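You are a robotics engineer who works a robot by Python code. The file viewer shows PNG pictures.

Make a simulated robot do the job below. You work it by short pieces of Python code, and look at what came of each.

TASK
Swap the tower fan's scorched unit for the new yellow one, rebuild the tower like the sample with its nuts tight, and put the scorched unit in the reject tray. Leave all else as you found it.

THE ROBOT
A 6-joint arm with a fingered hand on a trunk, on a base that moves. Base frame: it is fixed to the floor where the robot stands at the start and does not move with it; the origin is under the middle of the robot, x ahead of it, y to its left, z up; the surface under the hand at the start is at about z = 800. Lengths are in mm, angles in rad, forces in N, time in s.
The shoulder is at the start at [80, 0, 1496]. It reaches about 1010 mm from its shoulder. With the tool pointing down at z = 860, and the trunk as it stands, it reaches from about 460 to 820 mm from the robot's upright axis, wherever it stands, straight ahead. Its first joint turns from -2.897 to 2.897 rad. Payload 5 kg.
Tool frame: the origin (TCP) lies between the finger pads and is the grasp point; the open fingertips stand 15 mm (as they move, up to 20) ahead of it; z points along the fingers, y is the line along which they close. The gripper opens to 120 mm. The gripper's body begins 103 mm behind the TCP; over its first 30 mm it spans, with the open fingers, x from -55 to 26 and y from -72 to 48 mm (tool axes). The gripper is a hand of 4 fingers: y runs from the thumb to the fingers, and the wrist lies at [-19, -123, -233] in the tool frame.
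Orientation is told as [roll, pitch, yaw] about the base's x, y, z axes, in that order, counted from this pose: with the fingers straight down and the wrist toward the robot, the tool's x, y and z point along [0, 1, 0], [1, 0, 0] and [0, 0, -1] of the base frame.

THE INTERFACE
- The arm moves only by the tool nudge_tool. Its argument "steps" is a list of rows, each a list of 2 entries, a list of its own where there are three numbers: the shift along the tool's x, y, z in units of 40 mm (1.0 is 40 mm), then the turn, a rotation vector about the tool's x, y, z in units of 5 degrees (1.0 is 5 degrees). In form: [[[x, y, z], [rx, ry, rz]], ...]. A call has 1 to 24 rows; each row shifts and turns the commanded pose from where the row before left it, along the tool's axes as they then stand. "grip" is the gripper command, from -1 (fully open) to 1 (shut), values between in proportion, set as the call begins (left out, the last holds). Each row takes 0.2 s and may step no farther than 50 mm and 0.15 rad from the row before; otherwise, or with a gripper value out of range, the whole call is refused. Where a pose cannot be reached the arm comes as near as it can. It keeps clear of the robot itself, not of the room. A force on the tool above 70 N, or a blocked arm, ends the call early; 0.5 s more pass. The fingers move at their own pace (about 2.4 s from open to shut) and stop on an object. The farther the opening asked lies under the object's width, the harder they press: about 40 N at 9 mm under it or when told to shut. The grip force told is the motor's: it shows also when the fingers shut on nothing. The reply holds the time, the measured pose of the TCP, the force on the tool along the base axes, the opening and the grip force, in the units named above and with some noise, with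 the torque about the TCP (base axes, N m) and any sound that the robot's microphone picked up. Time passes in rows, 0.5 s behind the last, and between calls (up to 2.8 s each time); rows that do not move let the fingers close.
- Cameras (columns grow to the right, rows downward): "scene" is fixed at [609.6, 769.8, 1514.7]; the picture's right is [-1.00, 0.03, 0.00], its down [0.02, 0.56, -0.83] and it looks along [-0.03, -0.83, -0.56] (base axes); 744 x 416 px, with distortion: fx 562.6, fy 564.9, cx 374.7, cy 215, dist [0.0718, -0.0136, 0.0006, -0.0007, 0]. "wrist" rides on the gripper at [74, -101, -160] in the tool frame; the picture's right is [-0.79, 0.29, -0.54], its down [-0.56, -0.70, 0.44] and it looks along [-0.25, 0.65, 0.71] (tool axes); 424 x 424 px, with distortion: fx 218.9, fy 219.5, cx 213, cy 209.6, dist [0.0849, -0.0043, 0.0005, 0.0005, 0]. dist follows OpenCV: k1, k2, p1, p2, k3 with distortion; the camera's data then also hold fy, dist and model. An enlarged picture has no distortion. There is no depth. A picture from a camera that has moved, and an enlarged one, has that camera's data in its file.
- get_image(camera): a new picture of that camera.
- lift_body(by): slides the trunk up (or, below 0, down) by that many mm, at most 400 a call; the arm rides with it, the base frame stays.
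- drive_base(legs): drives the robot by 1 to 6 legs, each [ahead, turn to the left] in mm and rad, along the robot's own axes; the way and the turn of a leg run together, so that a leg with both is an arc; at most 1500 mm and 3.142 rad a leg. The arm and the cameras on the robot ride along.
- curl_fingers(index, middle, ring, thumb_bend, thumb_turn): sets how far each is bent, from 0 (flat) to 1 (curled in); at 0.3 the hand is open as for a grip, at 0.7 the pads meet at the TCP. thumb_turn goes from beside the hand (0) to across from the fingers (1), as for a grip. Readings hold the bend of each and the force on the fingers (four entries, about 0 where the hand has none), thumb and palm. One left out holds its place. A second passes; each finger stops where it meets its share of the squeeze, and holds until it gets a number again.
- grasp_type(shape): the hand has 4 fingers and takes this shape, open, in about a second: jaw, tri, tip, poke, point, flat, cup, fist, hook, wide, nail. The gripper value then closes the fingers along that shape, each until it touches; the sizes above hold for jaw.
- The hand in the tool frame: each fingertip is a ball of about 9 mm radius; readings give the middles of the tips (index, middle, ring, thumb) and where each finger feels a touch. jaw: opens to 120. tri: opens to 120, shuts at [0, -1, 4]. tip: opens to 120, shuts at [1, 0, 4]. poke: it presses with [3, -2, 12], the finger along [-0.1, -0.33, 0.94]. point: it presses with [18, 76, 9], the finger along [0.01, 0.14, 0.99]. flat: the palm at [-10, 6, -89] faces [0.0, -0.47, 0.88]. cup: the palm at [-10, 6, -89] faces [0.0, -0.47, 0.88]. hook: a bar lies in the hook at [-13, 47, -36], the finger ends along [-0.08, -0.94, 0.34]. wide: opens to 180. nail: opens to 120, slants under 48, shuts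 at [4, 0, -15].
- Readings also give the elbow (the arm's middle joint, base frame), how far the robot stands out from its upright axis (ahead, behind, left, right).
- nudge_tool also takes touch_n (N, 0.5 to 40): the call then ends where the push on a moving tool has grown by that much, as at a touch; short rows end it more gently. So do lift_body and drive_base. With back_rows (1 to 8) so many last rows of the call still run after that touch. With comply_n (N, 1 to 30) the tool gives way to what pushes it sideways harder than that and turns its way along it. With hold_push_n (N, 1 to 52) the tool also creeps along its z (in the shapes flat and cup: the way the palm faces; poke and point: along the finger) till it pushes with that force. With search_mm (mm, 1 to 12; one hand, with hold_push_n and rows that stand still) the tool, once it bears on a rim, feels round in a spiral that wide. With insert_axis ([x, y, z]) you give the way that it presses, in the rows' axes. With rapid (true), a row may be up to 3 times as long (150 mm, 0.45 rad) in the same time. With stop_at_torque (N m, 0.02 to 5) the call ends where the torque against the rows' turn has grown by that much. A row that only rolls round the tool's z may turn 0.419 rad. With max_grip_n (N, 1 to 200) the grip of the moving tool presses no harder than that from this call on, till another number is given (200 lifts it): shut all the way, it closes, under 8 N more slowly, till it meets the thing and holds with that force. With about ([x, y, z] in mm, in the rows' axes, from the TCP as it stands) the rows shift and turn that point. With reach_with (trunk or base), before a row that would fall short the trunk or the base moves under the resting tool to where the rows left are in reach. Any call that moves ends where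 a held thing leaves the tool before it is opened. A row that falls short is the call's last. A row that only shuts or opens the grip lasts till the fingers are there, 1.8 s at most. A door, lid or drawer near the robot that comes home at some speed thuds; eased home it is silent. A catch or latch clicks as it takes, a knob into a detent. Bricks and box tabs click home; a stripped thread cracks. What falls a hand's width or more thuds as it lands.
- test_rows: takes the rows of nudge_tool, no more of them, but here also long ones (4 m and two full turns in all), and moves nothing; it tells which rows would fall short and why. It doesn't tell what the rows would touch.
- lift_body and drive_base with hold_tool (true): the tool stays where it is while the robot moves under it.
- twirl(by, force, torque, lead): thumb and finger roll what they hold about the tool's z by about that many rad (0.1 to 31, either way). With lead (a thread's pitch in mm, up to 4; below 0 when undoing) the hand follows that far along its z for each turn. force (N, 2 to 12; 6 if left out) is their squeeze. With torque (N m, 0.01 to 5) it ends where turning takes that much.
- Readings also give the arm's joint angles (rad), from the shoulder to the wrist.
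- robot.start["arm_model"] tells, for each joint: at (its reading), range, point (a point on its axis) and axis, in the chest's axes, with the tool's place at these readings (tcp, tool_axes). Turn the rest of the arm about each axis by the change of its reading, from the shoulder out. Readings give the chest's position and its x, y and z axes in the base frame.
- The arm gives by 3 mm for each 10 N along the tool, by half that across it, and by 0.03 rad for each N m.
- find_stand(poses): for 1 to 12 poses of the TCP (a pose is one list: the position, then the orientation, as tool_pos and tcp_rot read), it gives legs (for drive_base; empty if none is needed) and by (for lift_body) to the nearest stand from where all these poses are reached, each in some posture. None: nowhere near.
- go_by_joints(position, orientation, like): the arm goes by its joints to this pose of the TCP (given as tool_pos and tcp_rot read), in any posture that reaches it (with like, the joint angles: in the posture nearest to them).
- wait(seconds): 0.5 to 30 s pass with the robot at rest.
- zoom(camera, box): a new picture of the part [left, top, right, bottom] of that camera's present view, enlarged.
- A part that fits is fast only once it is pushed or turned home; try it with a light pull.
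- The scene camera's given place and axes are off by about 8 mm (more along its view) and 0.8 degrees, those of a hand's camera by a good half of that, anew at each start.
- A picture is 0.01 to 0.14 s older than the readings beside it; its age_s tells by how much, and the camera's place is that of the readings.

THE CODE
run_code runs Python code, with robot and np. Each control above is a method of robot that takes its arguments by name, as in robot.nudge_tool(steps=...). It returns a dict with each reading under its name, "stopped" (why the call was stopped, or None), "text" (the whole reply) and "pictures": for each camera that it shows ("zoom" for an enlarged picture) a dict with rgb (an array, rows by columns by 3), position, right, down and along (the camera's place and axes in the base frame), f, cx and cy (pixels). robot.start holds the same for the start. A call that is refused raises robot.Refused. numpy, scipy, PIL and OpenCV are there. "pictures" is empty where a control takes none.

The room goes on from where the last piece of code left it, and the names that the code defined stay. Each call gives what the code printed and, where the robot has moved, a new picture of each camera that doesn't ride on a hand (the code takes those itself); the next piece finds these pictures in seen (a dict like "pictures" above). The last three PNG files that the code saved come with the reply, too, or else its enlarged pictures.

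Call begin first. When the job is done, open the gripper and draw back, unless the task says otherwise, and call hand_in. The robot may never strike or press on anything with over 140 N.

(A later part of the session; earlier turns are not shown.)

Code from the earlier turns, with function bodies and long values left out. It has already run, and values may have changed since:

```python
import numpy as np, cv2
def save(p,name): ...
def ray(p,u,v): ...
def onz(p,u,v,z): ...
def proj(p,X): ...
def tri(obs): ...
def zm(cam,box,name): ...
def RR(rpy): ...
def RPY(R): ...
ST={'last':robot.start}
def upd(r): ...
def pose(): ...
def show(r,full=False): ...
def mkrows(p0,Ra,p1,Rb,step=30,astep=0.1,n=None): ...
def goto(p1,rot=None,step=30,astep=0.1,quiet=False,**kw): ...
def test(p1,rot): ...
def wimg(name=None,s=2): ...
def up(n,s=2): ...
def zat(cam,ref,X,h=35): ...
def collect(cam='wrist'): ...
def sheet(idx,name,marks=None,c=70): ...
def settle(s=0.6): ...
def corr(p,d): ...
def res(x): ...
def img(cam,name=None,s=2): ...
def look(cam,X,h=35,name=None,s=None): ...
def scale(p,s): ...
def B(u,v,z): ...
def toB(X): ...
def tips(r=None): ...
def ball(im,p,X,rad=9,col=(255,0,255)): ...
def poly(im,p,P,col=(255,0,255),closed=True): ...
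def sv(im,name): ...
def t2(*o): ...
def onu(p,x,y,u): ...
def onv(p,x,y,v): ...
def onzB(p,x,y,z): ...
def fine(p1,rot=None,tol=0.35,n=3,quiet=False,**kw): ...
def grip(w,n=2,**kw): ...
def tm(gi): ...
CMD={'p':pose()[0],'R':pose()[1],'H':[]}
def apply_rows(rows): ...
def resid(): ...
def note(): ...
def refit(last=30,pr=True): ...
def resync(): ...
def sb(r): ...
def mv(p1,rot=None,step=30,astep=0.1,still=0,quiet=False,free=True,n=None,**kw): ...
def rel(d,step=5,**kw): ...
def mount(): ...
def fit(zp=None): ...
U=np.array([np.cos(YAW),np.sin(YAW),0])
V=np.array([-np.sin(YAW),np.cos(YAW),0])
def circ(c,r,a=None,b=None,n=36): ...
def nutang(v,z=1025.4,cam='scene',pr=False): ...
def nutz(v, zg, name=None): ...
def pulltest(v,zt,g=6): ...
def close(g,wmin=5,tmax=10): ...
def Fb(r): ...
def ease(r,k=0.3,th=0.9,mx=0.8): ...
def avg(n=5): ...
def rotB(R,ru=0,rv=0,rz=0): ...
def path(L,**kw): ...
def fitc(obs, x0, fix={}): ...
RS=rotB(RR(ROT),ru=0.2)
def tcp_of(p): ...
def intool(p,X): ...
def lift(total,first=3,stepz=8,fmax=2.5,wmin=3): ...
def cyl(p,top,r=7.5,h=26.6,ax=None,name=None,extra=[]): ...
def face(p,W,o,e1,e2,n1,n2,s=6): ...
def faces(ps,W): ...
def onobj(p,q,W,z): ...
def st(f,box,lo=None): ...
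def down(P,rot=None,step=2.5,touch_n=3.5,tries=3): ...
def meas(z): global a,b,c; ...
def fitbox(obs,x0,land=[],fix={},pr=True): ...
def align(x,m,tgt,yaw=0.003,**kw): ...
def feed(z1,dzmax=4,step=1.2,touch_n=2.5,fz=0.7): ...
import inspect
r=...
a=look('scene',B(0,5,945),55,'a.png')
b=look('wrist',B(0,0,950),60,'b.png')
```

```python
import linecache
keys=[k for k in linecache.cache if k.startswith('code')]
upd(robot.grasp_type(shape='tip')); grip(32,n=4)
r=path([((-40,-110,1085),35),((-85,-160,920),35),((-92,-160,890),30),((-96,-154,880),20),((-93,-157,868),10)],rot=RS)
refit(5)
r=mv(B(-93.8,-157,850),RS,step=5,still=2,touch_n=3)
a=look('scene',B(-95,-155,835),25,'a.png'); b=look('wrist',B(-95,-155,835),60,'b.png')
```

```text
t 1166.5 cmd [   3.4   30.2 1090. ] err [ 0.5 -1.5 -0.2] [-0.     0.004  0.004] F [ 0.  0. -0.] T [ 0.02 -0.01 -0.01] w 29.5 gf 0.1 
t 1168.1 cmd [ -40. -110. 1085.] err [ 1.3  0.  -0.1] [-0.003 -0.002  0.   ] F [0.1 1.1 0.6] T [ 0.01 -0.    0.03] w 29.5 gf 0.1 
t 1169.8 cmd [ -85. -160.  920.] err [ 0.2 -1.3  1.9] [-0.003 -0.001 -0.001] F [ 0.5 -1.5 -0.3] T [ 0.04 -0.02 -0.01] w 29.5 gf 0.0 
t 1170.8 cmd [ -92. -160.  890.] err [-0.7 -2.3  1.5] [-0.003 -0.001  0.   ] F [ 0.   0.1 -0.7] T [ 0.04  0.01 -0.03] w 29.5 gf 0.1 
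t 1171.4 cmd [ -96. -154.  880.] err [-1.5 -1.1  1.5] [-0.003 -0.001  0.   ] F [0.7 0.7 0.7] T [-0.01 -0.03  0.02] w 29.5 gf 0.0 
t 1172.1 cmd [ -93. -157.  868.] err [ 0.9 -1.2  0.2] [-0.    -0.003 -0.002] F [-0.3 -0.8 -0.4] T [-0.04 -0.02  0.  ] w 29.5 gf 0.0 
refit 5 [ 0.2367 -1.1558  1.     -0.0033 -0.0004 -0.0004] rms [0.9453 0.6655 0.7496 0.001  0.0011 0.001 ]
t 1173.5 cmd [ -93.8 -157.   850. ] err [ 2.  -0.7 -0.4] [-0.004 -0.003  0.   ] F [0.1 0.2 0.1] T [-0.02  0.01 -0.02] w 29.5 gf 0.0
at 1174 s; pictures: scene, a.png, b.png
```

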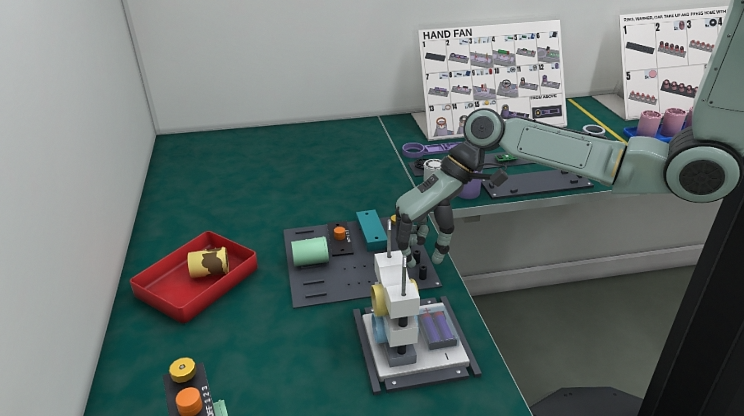

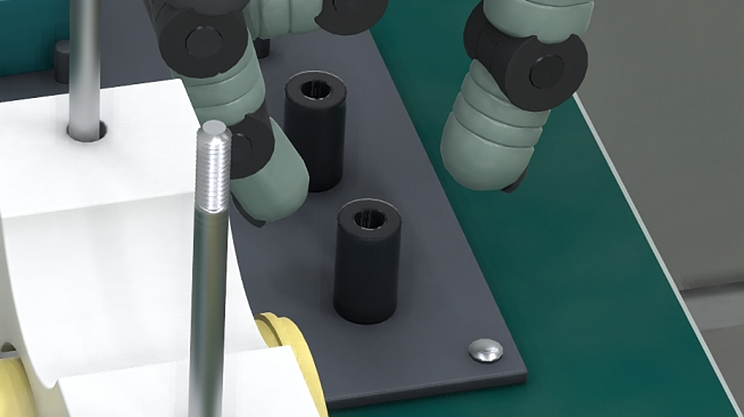

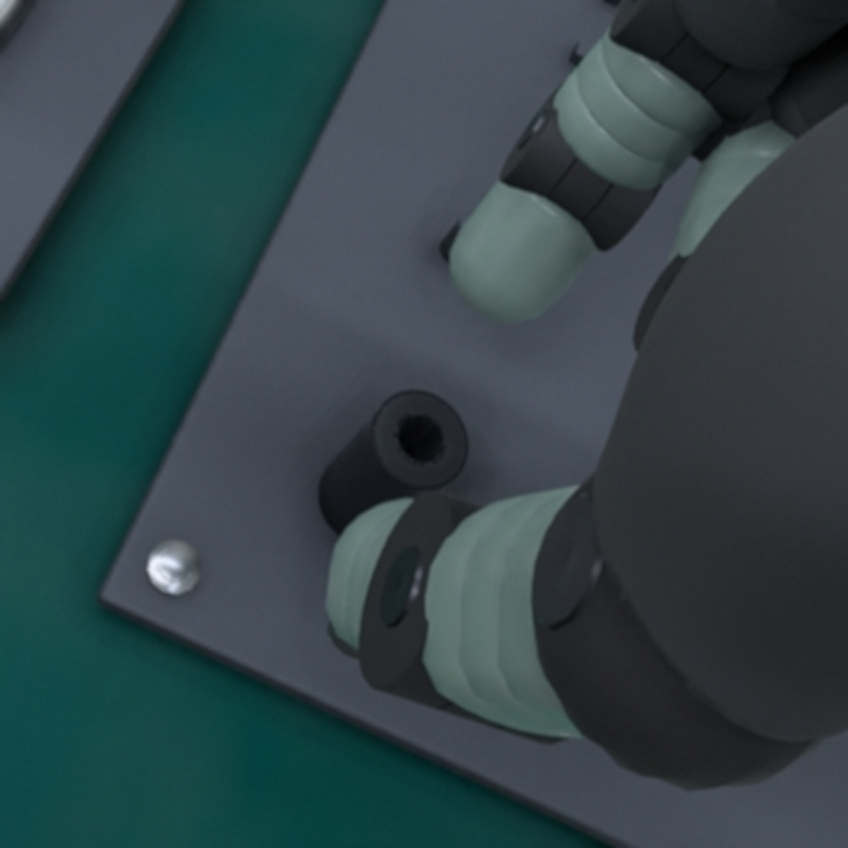

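```python
print(t2((a,369.5,218),(b,420,439)), 'tcp cam',toB(tcp_of(b)[0]).round(1), 'cmd',toB(CMD['p']).round(1))
X=onz(b,420,439,831.4); print(toB(X).round(1))
q=intool(b,X+[0,0,850-827-9]); print(q)
d=CMD['R']@np.array([q[0]+0.5,q[1]-0.2,0]); d[2]=0; print(d@U,d@V)
P=toB(CMD['p']+d)
r=down((P[0],P[1],827),step=2.5,touch_n=3)
settle()
a=look('scene',B(-95,-155,830),20,'a.png'); b=look('wrist',B(-95,-155,830),50,'b.png')
```

```text
(array([ -94.7, -155.6,  831.8]), [array([-0.3, -0.3]), array([-0.6,  0.3])]) tcp cam [ -94.1 -157.   850.4] cmd [ -93.8 -157.   850. ]
[ -94.5 -155.7  831.4]
[ 0.3 -0.4  5.1]
-0.599999999999999 0.7840532622729927
t 1176.0 cmd [ -94.4 -156.2  827. ] err [ 0.2  0.6 -1.9] [-0.004 -0.003  0.   ] F [-0.4 -0.1  0.3] T [ 0.03 -0.01  0.02] w 29.5 gf 0.1
at 1177 s; pictures: scene, a.png, b.png
```

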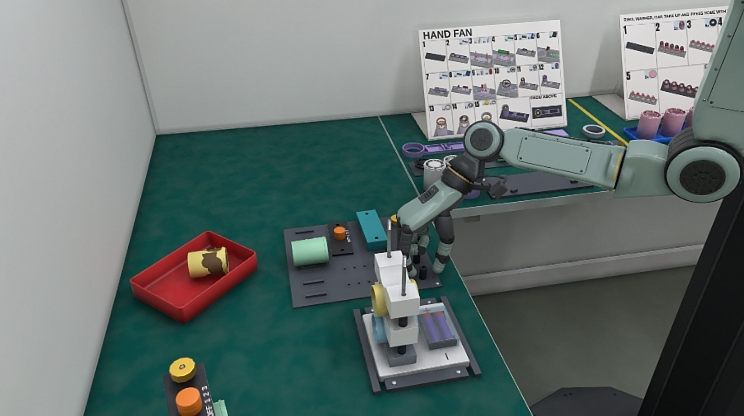

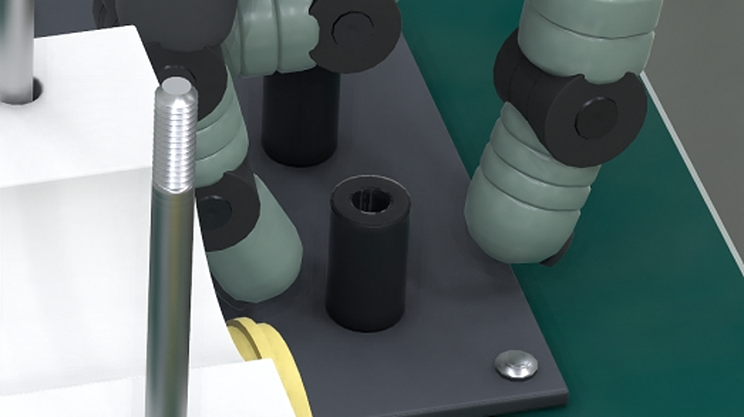

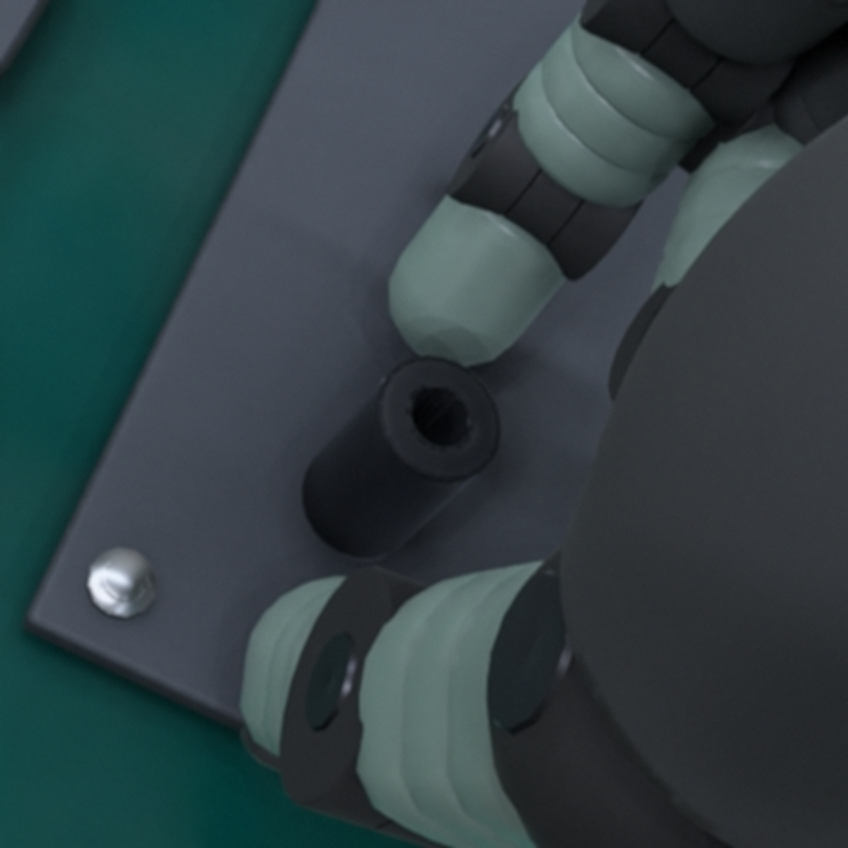

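```python
r=ST['last']; print(r['fingertips'])
X=onz(b,440,418,831.4); print(toB(X).round(1), intool(b,X-[0,0,9]), t2((a,370.5,199),(b,440,418)), toB(tcp_of(b)[0]).round(1))
t,R=tcp_of(b)
for i in (0,3): print(proj(a,t+R@np.array(r['fingertips'][i])).round(), proj(b,t+R@np.array(r['fingertips'][i])).round())
```

```text
[[0.7, 25.2, 5.6], [-12.3, -3.7, -55.7], [-32.6, -8.8, -64.9], [0.0, -25.1, 4.3]]
[ -93.7 -155.9  831.4] [-0.4  1.2  4.1] (array([ -94.5, -155.5,  832.2]), [array([-1.3, -1.3]), array([-2.7,  1.2])]) [ -94.9 -156.3  826.5]
[239. 264.] [453. 286.]
[499. 222.] [333. 656.]
at 1177 s; pictures: none, as the robot has not moved
```

```python
r=rel([1.8,0,0],step=2,still=2,free=False)
r=close(5,wmin=2)
a=look('scene',B(-95,-155,830),20,'a.png')
if r['width']>8:
    r=lift(27)
    print(r['finger forces'],r.get('touch'))
b=look('scene',CMD['p']-[0,0,8],20,'b.png'); c=look('wrist',CMD['p']-[0,0,8],40,'c.png')
```

```text
t 1177.3 cmd [ -92.6 -156.2  827. ] err [ 0.5 -0.4 -1.2] [-0.004 -0.003  0.   ] F [ 0.2 -0.1  0.6] T [ 0.02 -0.02  0.03] w 29.5 gf 0.1 
t 1180.0 cmd [ -92.6 -156.2  827. ] err [ 0.3 -0.3 -1.2] [-0.004 -0.003  0.   ] F [-0.4 -0.4 -0.3] T [ 0.   -0.04  0.  ] w 11.3 gf 4.9 
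 ff [4.5, 0.0, 0.1, 0.1, 4.7, 0.0] tips [[1.9, 15.3, 5.1], [-11.5, -2.7, -67.3], [-32.9, -6.1, -75.5], [0.4, -14.0, 2.9]] touch [[2.3, 7.6, 5.3], None, None, [0.7, -6.5, 3.3]]
t 1180.9 cmd [ -92.6 -156.2  830. ] err [-0.6 -0.  -0.4] [-0.004 -0.001  0.   ] F [-0.2 -0.1  0.1] T [ 0.01 -0.03  0.  ] w 11.3 gf 4.7 
t 1181.8 cmd [ -92.6 -156.2  833. ] err [ 2.  -0.4 -3. ] [-0.004 -0.001  0.   ] F [ 0.5  0.3 -0.2] T [ 0.03 -0.01  0.01] w 11.3 gf 5.4 
t 1183.2 cmd [ -92.6 -156.2  841. ] err [ 1.  -0.8 -1.1] [-0.004 -0.001  0.   ] F [-0.1  0.1  0.2] T [ 0.01  0.03 -0.01] w 11.3 gf 4.5 
t 1184.5 cmd [ -92.6 -156.2  849. ] err [-0.3 -0.9  0.3] [-0.004 -0.001  0.   ] F [ 0.4 -0.1 -0. ] T [-0.   -0.01 -0.02] w 11.3 gf 5.2 
t 1185.4 cmd [ -92.6 -156.2  854. ] err [ 0.2 -1.5  0.1] [-0.004 -0.001  0.   ] F [-0.3  0.1  0.1] T [ 0.01 -0.04  0.  ] w 11.3 gf 5.3 
[4.7, 0.0, 0.1, 0.0, 4.6, 0.0] [[2.3, 8.1, 4.9], None, None, [0.7, -5.8, 2.9]]
at 1185 s; pictures: scene, a.png, b.png, c.png
```

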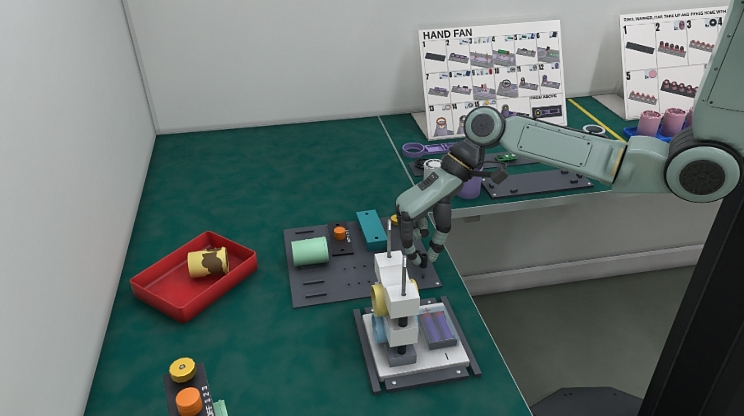

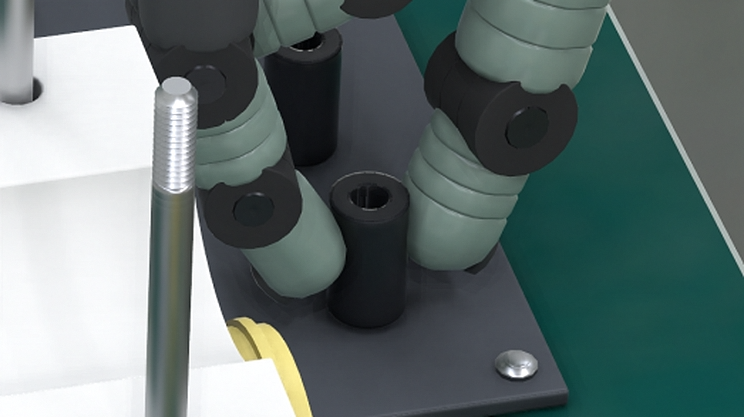

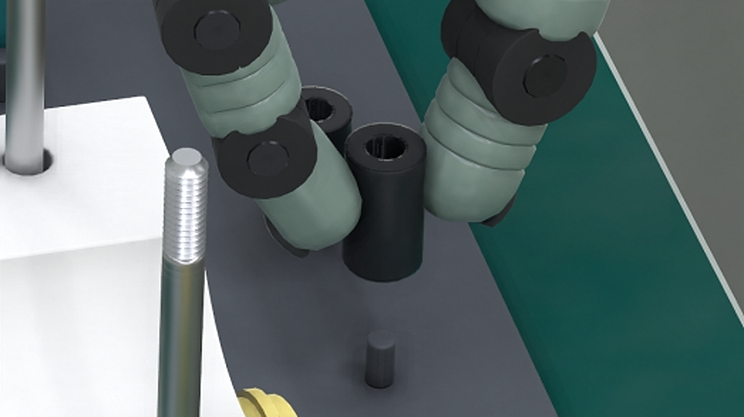

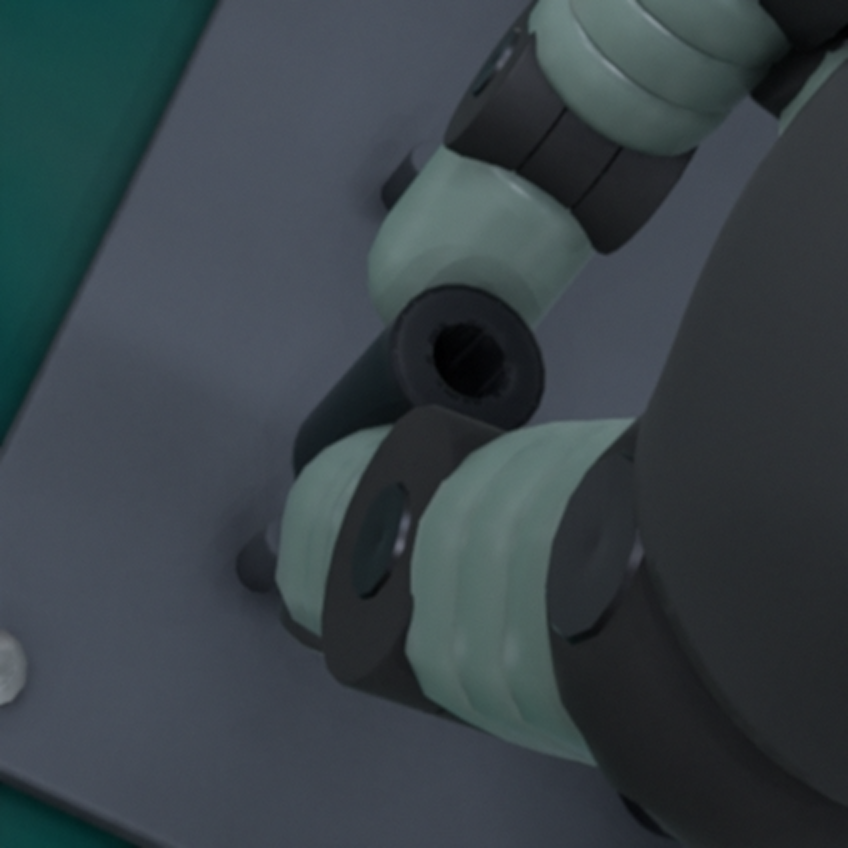

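```python
r=path([((-92.6,-156.2,900),10),((-80,-150,1075),18),((-5,30,1078),15),((1,44,1072),8),((3,47,1066),5),((1.5,46,1060),3)])
refit(4)
r=mv(B(1.5,46,1055),step=2,still=2,touch_n=2.5)
def spm(v,z=1035):
    global a,b
    a=look('scene',B(0,v,z),20,'a.png'); b=look('wrist',B(0,v,z),40,'b.png')
spm(46.7,1040)
```

```text
t 1186.8 cmd [ -92.6 -156.2  900. ] err [-0.4 -1.6 -0.1] [-0.006 -0.003  0.   ] F [ 0.7 -0.3  0.7] T [-0.01  0.01  0.02] w 11.3 gf 5.2 
t 1189.3 cmd [ -80. -150. 1075.] err [ 1.9 -1.   0. ] [-0.004 -0.003  0.   ] F [0.1 0.5 0.3] T [-0.   -0.01  0.  ] w 11.1 gf 5.2 
t 1192.6 cmd [  -5.   30. 1078.] err [ 0.1 -1.1 -0.3] [ 0.005  0.001 -0.001] F [ 0.8 -0.3 -0.2] T [ 0.01  0.02 -0.02] w 11.7 gf 4.7 
t 1193.6 cmd [   1.   44. 1072.] err [ 1.2 -1.  -0.7] [0.005 0.001 0.   ] F [0.3 0.4 0.3] T [ 0.    0.02 -0.01] w 11.7 gf 5.5 
t 1194.4 cmd [   3.   47. 1066.] err [ 1.9 -1.2 -1.8] [0.005 0.001 0.   ] F [ 0.8 -0.  -0.2] T [ 0.03  0.   -0.02] w 11.7 gf 4.6 
t 1195.5 cmd [   1.5   46.  1060. ] err [ 0.8  0.1 -0.7] [0.005 0.001 0.   ] F [0.1 0.3 0.8] T [0. 0. 0.] w 11.7 gf 5.5 
refit 4 [ 1.1197 -0.6023 -0.875   0.0049  0.0008 -0.0001] rms [0.6645 0.4906 0.5825 0.     0.     0.0009]
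t 1196.7 cmd [   1.5   46.  1055. ] err [-0.   1.3 -1.3] [0.    0.    0.001] F [ 0.3  0.5 -0.4] T [ 0.02 -0.01 -0.02] w 11.7 gf 5.3
at 1197 s; pictures: scene, a.png, b.png
```

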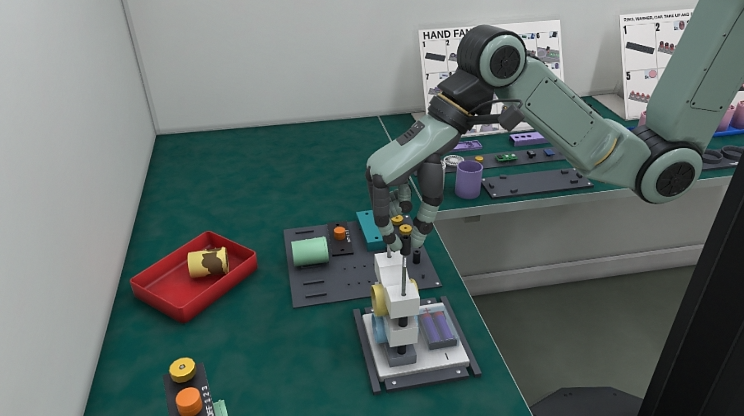

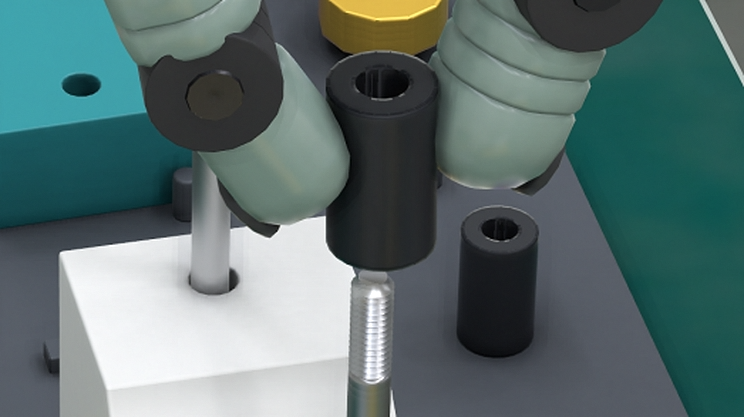

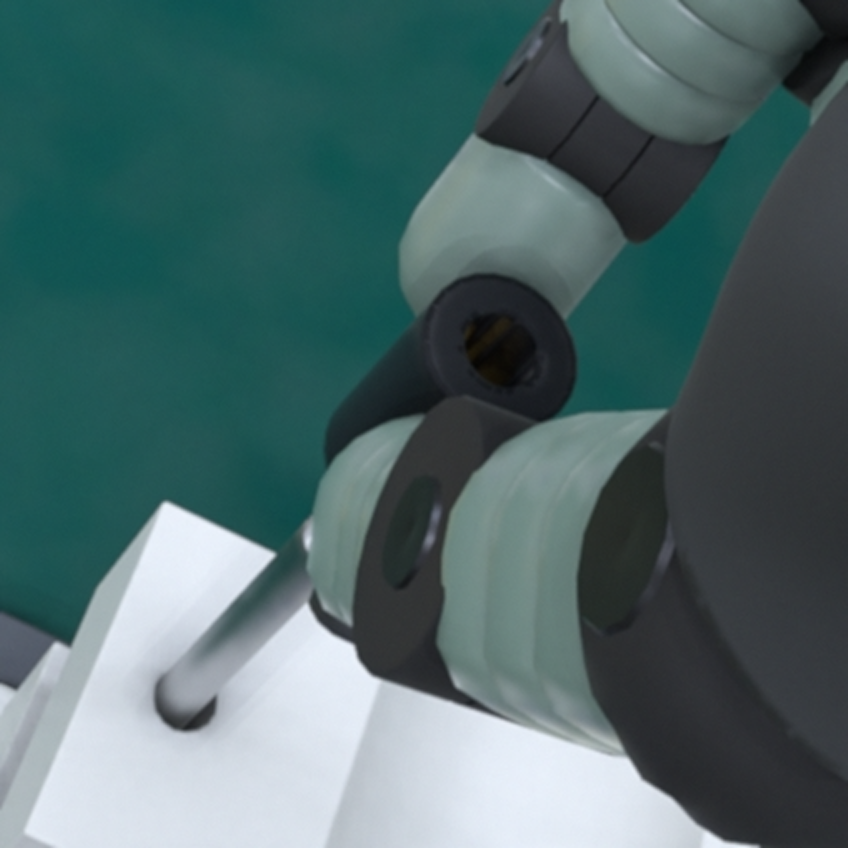

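```python
top,e=tri([(a,382,83),(b,501,351)]); print(toB(top).round(2),e)
print('rod tip',onzB(a,373,279,1028.0), onu(a,373,279,-0.5) if False else '')
print('hole',onzB(b,185,701,955.8))
def ov(p,top,tip,name,ax=None):
    im=cyl(p,top,ax=ax,extra=[(tip,3.0),(tip-[0,0,20],3.0),(tip-[0,0,72.2],3.0)])
    sv(im,name)
ov(a,top,B(-0.4,46.7,1028),'a.png'); ov(b,top,B(-0.4,46.7,1028),'b.png')
```

```text
[  -0.9    46.78 1060.56] [array([0.9, 0.8]), array([ 1.6, -0.9])]
rod tip [  -0.5   46.9 1028. ] 
hole [ -1.5  45.4 955.8]
at 1197 s; pictures: a.png, b.png
```

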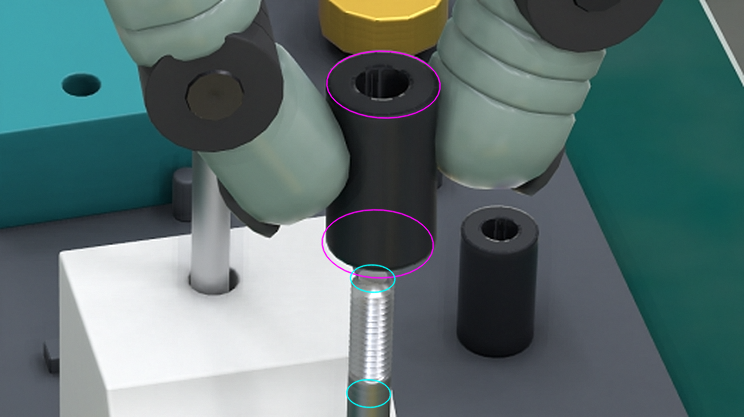

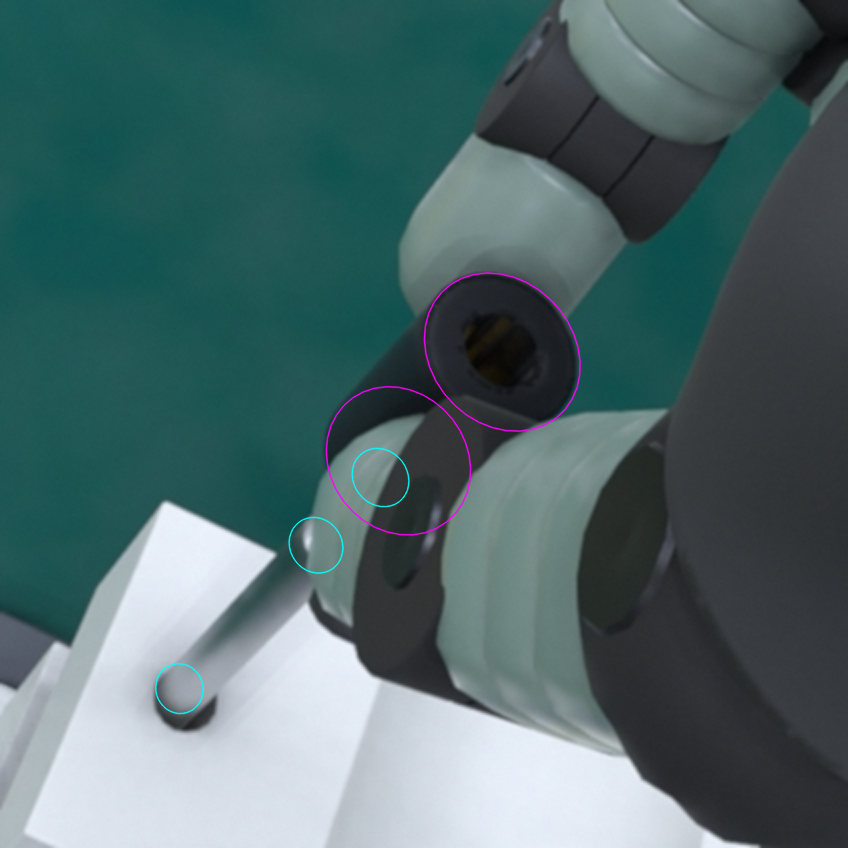

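```python
r=rel([0.7,0,-2],step=1.5,still=2,free=False)
r=feed(1040,dzmax=4,step=1.0,touch_n=2.0,fz=0.8)
spm(46.7,1030)
```

```text
t 1197.6 cmd [   2.2   46.  1053. ] err [ 0.3 -0.6  1.6] [0.    0.    0.001] F [-0.1  0.  -0. ] T [-0.02 -0.01 -0.03] w 11.7 gf 4.9 
t 1199.0 cmd [   2.2   46.  1049. ] err [ 0.2  0.3 -0.9] [0.    0.    0.001] F [ 0.2 -0.1  0.1] T [-0.01  0.02 -0.03] w 11.7 gf 5.4 
t 1200.4 cmd [   2.2   46.  1045. ] err [0.7 0.7 0.7] [0.    0.    0.001] F [-0.2  0.2 -0.1] T [-0.01  0.01  0.  ] w 11.4 gf 4.8 
t 1201.8 cmd [   2.2   46.  1041. ] err [ 0.2 -0.1  0.8] [0.    0.    0.001] F [ 0.2 -0.1 -0.2] T [-0.03 -0.02 -0.01] w 12.2 gf 5.3 
t 1202.6 cmd [   2.2   46.  1040. ] err [0.9 0.3 0.5] [0.    0.    0.001] F [ 0.1 -0.5 -0.1] T [-0.   -0.02  0.01] w 12.2 gf 4.7
at 1203 s; pictures: scene, a.png, b.png
```

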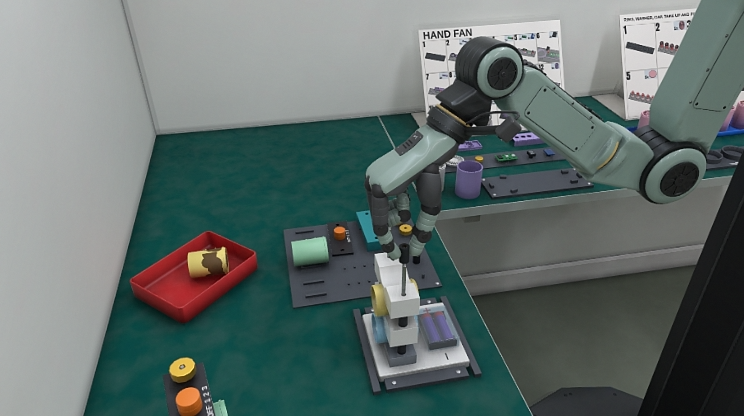

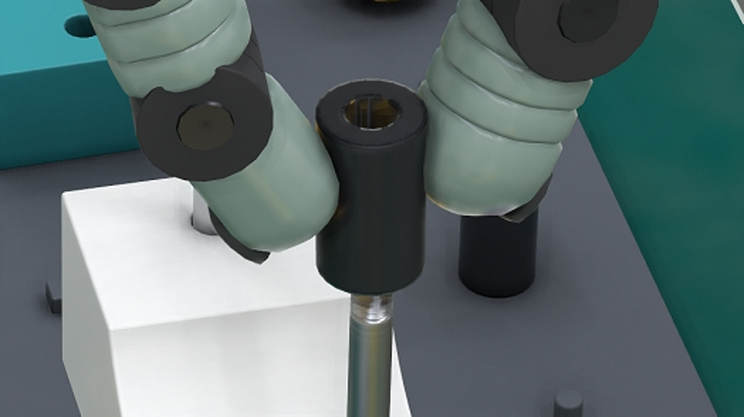

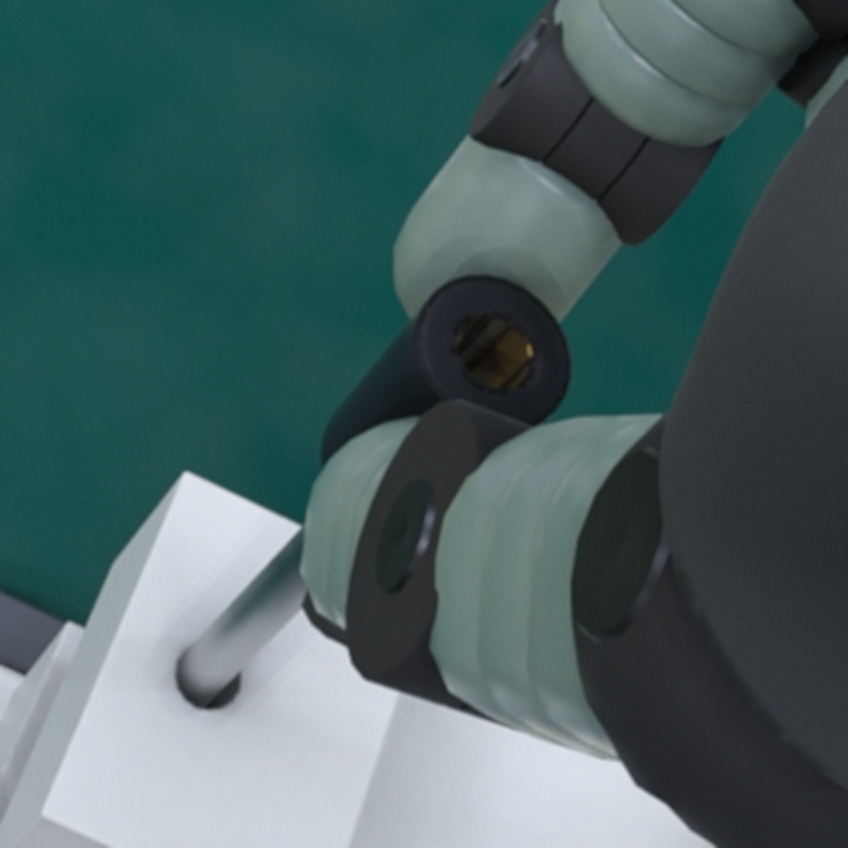

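```python
r=feed(1022,dzmax=6,step=1.5,touch_n=2.5,fz=0.9)
if CMD['p'][2]<1022.1: r=feed(979,dzmax=11,step=2.2,touch_n=2.5,fz=0.9)
if CMD['p'][2]<979.1: r=feed(975.5,dzmax=1.8,step=0.9,touch_n=2.0,fz=0.8)
print(r['finger forces'],r.get('touch'))
a=look('scene',B(0,46,975),30,'a.png')
```

```text
t 1204.0 cmd [   2.2   46.  1034. ] err [ 0.5  0.1 -0.6] [0.    0.    0.001] F [-0.5 -0.9 -0.3] T [ 0.01 -0.01 -0.02] w 12.2 gf 5.4 
t 1205.5 cmd [   2.2   46.  1028. ] err [ 0.7  0.7 -1. ] [0.    0.    0.001] F [-0.7 -0.5 -0.2] T [-0.01 -0.01 -0.05] w 12.3 gf 4.9 
t 1207.6 cmd [   2.2   46.  1022.5] err [0.5 0.7 0. ] [0.    0.    0.001] F [-0.4 -1.   0.1] T [-0.01  0.01 -0.02] w 10.9 gf 4.8 STOP stopped in row 6: the force on the tool changed by as much as was asked; the commanded pose now lies on the row's line, as far along as the tool got
HALT
[3.8, 0.0, 0.0, 0.0, 4.4, 0.0] [[2.0, 6.7, 3.5], None, None, [-0.2, -6.9, 3.9]]
at 1208 s; pictures: scene, a.png
```

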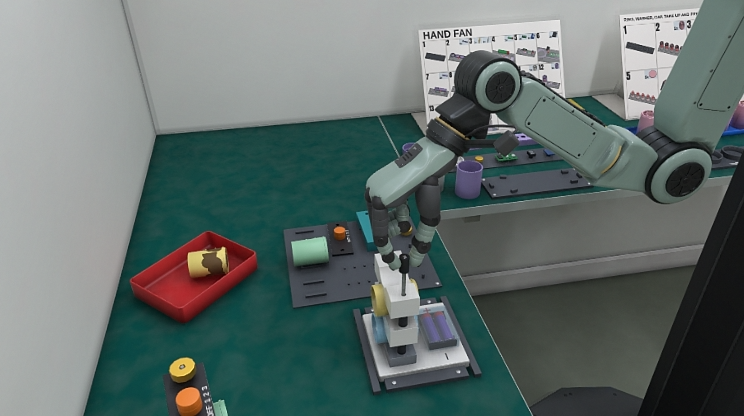

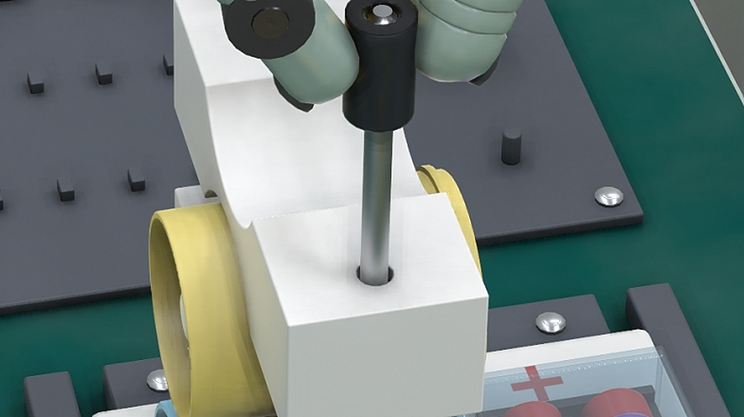

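```python
r=rel([-0.4,-0.7,0],step=1,still=3,free=False)
r=feed(979,dzmax=9,step=2.2,touch_n=3,fz=0.9)
if CMD['p'][2]<979.1: r=feed(975.5,dzmax=1.8,step=0.9,touch_n=2.5,fz=0.8)
print(r['finger forces'],r.get('touch'))
a=look('scene',B(0,46,975),30,'a.png')
```

```text
t 1208.6 cmd [   1.8   45.3 1022.5] err [0.9 1.4 0. ] [0.    0.    0.001] F [-0.7 -1.   0.2] T [ 0.04 -0.01  0.02] w 10.9 gf 5.5 
t 1210.2 cmd [   1.8   45.  1013.5] err [ 0.5  0.8 -0.1] [0.    0.    0.001] F [-0.7 -0.2  0.3] T [ 0.01 -0.02 -0.04] w 10.9 gf 4.8 
t 1211.8 cmd [   1.8   45.  1004.5] err [ 1.4  1.4 -0.6] [0.    0.    0.001] F [-1.3 -0.1 -0.4] T [ 0.05 -0.02 -0.03] w 10.9 gf 4.9 
t 1213.4 cmd [  1.4  45.  995.5] err [-1.   1.2 -1.2] [0.    0.    0.001] F [-0.1  0.   0.2] T [ 0.01 -0.    0.01] w 10.8 gf 5.0 
t 1215.0 cmd [  1.4  45.  986.5] err [ 1.1  1.2 -1.8] [0.    0.    0.001] F [-0.   0.   0.1] T [-0.    0.04  0.  ] w 10.8 gf 4.6 
t 1216.4 cmd [  1.4  45.  979. ] err [ 0.4  1.1 -1.8] [0.    0.    0.001] F [ 0.2 -0.3 -0.1] T [-0.01  0.03  0.  ] w 10.7 gf 4.8 
t 1217.4 cmd [  1.4  45.  977.2] err [ 0.6  0.5 -1.2] [0.    0.    0.001] F [-0.4  0.5  0.1] T [ 0.03 -0.01  0.02] w 10.7 gf 4.7 
t 1218.4 cmd [  1.4  45.  975.5] err [0.2 1.7 0.1] [ 0.    -0.002  0.001] F [-0.5 -0.5  2.3] T [0.   0.02 0.01] w 10.8 gf 5.2 
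HALT
[4.2, 0.0, 0.0, 0.0, 4.5, 0.0] [[2.1, 8.4, 5.6], None, None, [-0.4, -6.0, 4.3]]
at 1218 s; pictures: scene, a.png
```

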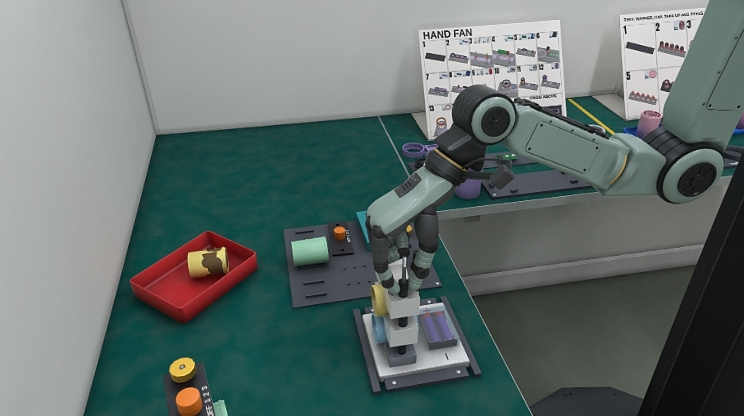

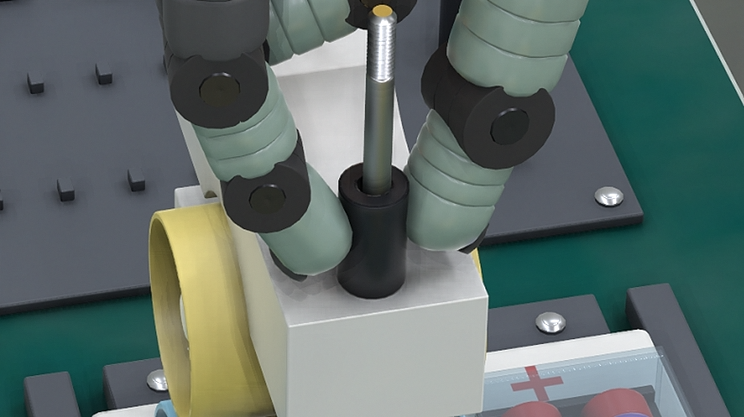

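```python
r=rel([0,0,0.5],step=1,still=1,free=False)
grip(32,n=3)
r=rel([0,0,30],step=4,still=1,touch_n=3.5)
assert not r['stopped']
r=mv(B(1.4,45,1085),step=10,still=1,touch_n=4)
assert not r['stopped']
c=look('scene',B(0,46,975),30,'c.png')
r=path([((-40,-110,1085),35),((-85,-205,920),35),((-92,-210,890),30),((-96,-204,880),20),((-93,-207,868),10)],rot=RS)
refit(5)
r=mv(B(-93.3,-206.5,850),RS,step=5,still=2,touch_n=3)
a=look('scene',B(-95,-205,835),25,'a.png'); b=look('wrist',B(-95,-205,835),60,'b.png')
```

```text
t 1218.9 cmd [  1.4  45.  976. ] err [ 0.2  1.7 -0.5] [ 0.    -0.002  0.001] F [-0.8  0.2  2.1] T [ 0.    0.02 -0.02] w 10.8 gf 5.6 
t 1221.0 cmd [  1.4  45.  976. ] err [-0.4 -0.3 -1. ] [0.    0.    0.001] F [-0.1  0.1  0.7] T [-0.01 -0.03 -0.03] w 32.1 gf 0.1 
t 1223.0 cmd [   1.4   45.  1006. ] err [ 1.5  2.3 -0.3] [0.    0.    0.001] F [0.  0.2 0. ] T [ 0.    0.01 -0.02] w 32.1 gf 0.1 
t 1226.6 cmd [   1.4   45.  1085. ] err [-0.4  1.6 -0.5] [ 0.    -0.002  0.001] F [ 0.3 -0.8 -0.4] T [-0.02  0.   -0.02] w 32.1 gf 0.0 
t 1228.3 cmd [ -40. -110. 1085.] err [1.2 1.3 1.3] [-0.001 -0.001  0.   ] F [ 0.5 -0.1  0.4] T [-0.02  0.    0.  ] w 32.1 gf 0.0 
t 1230.1 cmd [ -85. -205.  920.] err [-1.5 -1.6  0.1] [-0.001 -0.001  0.   ] F [-0.5  0.8  0.3] T [-0.01 -0.03  0.01] w 32.1 gf 0.0 
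t 1230.8 cmd [ -92. -210.  890.] err [-0.1 -2.5 -0.6] [-0.001 -0.001  0.   ] F [0.1 0.8 0.2] T [ 0.02 -0.    0.01] w 32.1 gf 0.1 
t 1231.4 cmd [ -96. -204.  880.] err [ 0.6 -0.6  0.3] [-0.003 -0.001  0.   ] F [1.5 0.7 0. ] T [0.01 0.03 0.03] w 32.1 gf 0.1 
t 1232.1 cmd [ -93. -207.  868.] err [ 0.8 -1.   0.5] [-0.001 -0.001  0.   ] F [-0.1 -0.6  0.7] T [ 0.01 -0.02 -0.01] w 32.1 gf 0.0 
refit 5 [ 0.3578 -0.8347  0.32   -0.0021 -0.001   0.0004] rms [0.8346 1.2277 0.6761 0.0008 0.0001 0.    ]
t 1233.5 cmd [ -93.3 -206.5  850. ] err [ 1.8  1.3 -0.9] [-0.001 -0.001  0.   ] F [ 0.3 -0.   0.2] T [ 0.    0.02 -0.01] w 32.1 gf 0.1
at 1234 s; pictures: scene, c.png, a.png, b.png
```

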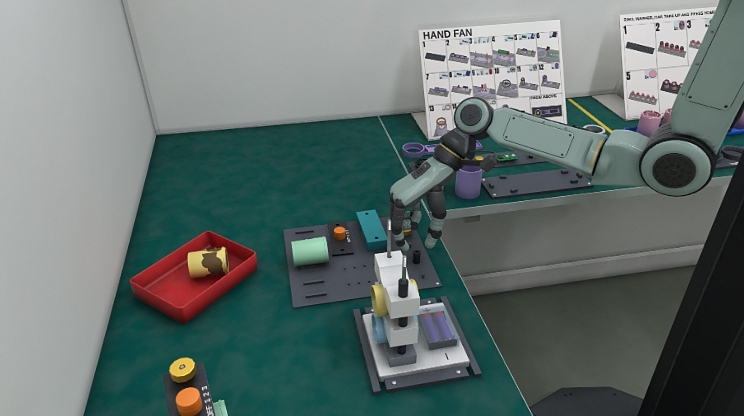

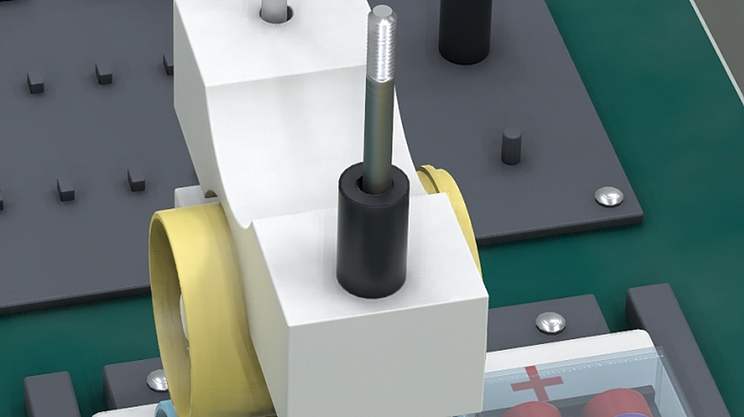

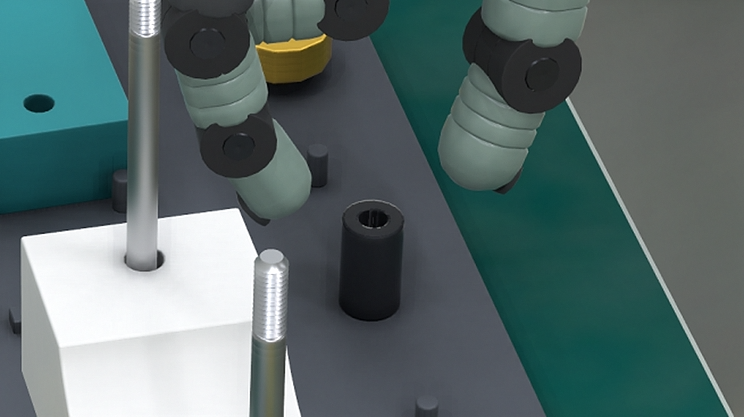

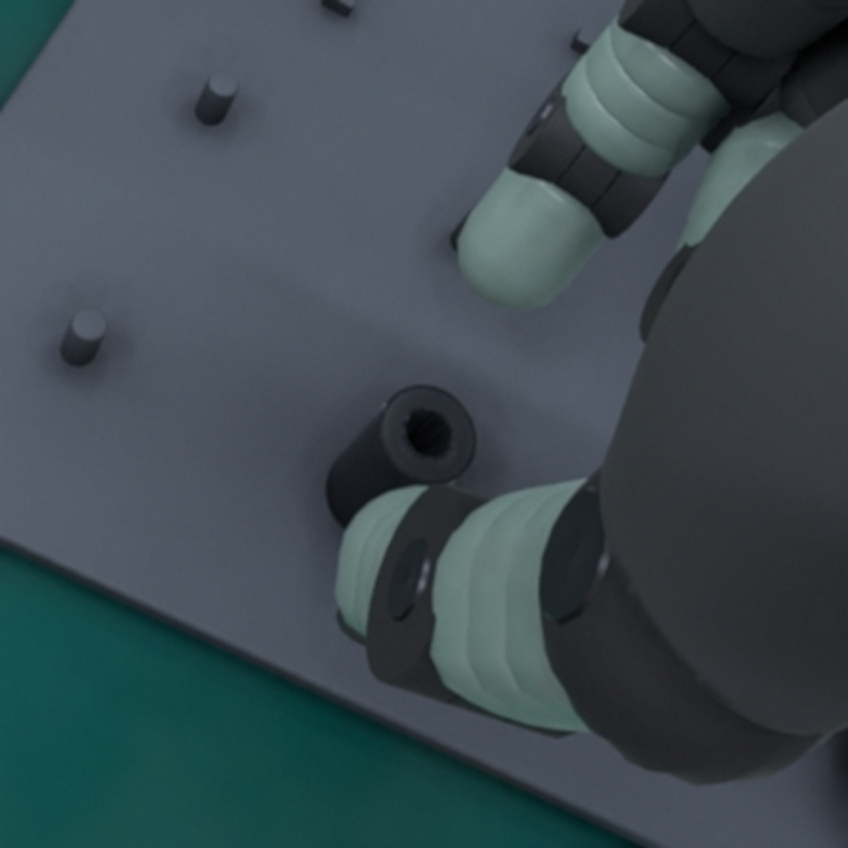

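```python
print(t2((a,373,218),(b,428,434)), 'tcp cam',toB(tcp_of(b)[0]).round(1), 'cmd',toB(CMD['p']).round(1))
X=onz(b,428,434,831.4); print(toB(X).round(1))
q=intool(b,X+[0,0,850-827-9]); print(q)
d=CMD['R']@np.array([q[0]+0.5,q[1]+1.3,0]); d[2]=0; print(d@U,d@V)
P=toB(CMD['p']+d)
r=down((P[0],P[1],827),step=2.5,touch_n=3)
settle()
b=look('wrist',B(-95,-205,830),50,'b.png')
r=close(5,wmin=2)
a=look('scene',B(-95,-205,830),20,'a.png')
if r['width']>8:
    r=lift(27)
    print(r['finger forces'],r.get('touch'))
b=look('scene',CMD['p']-[0,0,8],20,'b.png'); c=look('wrist',CMD['p']-[0,0,8],40,'c.png')
```

```text
(array([ -94.7, -205.6,  832.5]), [array([-3.3, -2.8]), array([-6.4,  3.5])]) tcp cam [ -92.1 -207.3  850.6] cmd [ -93.3 -206.5  850. ]
[ -93.1 -206.5  831.4]
[-0.2 -1.1  5.2]
0.1999999999999997 0.29401997335237245
t 1235.9 cmd [ -93.1 -206.2  827. ] err [ 0.   2.8 -1.7] [-0.003 -0.001  0.   ] F [-0.   0.9  0. ] T [ 0.01  0.02 -0.02] w 32.1 gf 0.1 
t 1239.4 cmd [ -93.1 -206.2  827. ] err [ 0.2  2.6 -1.4] [-0.003 -0.001  0.   ] F [0.7 0.  0.3] T [0.   0.   0.03] w 8.8 gf 5.3 
 ff [5.5, 0.0, 0.0, 0.0, 5.2, 0.0] tips [[2.4, 12.3, 4.8], [-11.0, -4.8, -66.6], [-33.3, -5.8, -75.6], [0.0, -14.7, 2.9]] touch [[-0.2, 6.4, 4.8], None, None, [-1.1, -8.5, 2.9]]
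t 1240.3 cmd [ -93.1 -206.2  830. ] err [0.4 0.5 0.2] [-0.001 -0.001  0.   ] F [0.5 0.3 0. ] T [-0.02 -0.02  0.  ] w 8.8 gf 4.8 
t 1241.2 cmd [ -93.1 -206.2  833. ] err [ 0.1  2.1 -1. ] [-0.001 -0.001  0.   ] F [1.3 0.2 0.6] T [-0.   -0.02  0.03] w 6.0 gf 5.0 
t 1242.5 cmd [ -92.7 -206.2  841. ] err [ 0.6  1.5 -0.1] [-0.003 -0.001  0.   ] F [ 0.4 -0.2  0.2] T [-0.02  0.    0.01] w 6.5 gf 5.0 
t 1243.8 cmd [ -92.7 -206.2  849. ] err [-0.3  1.6  0.1] [-0.003 -0.001  0.   ] F [-0.1  0.2 -0.4] T [-0.01 -0.03  0.01] w 6.5 gf 4.7 
t 1244.7 cmd [ -92.7 -206.2  854. ] err [0.3 1.  0.2] [-0.003 -0.001  0.   ] F [ 0.2  0.2 -0.3] T [0.01 0.01 0.02] w 6.5 gf 4.9 
[5.3, 0.1, 0.0, 0.1, 5.2, 0.0] [[-1.6, 7.3, 5.3], None, None, [-2.4, -8.3, 3.7]]
at 1245 s; pictures: scene, a.png, b.png, c.png
```

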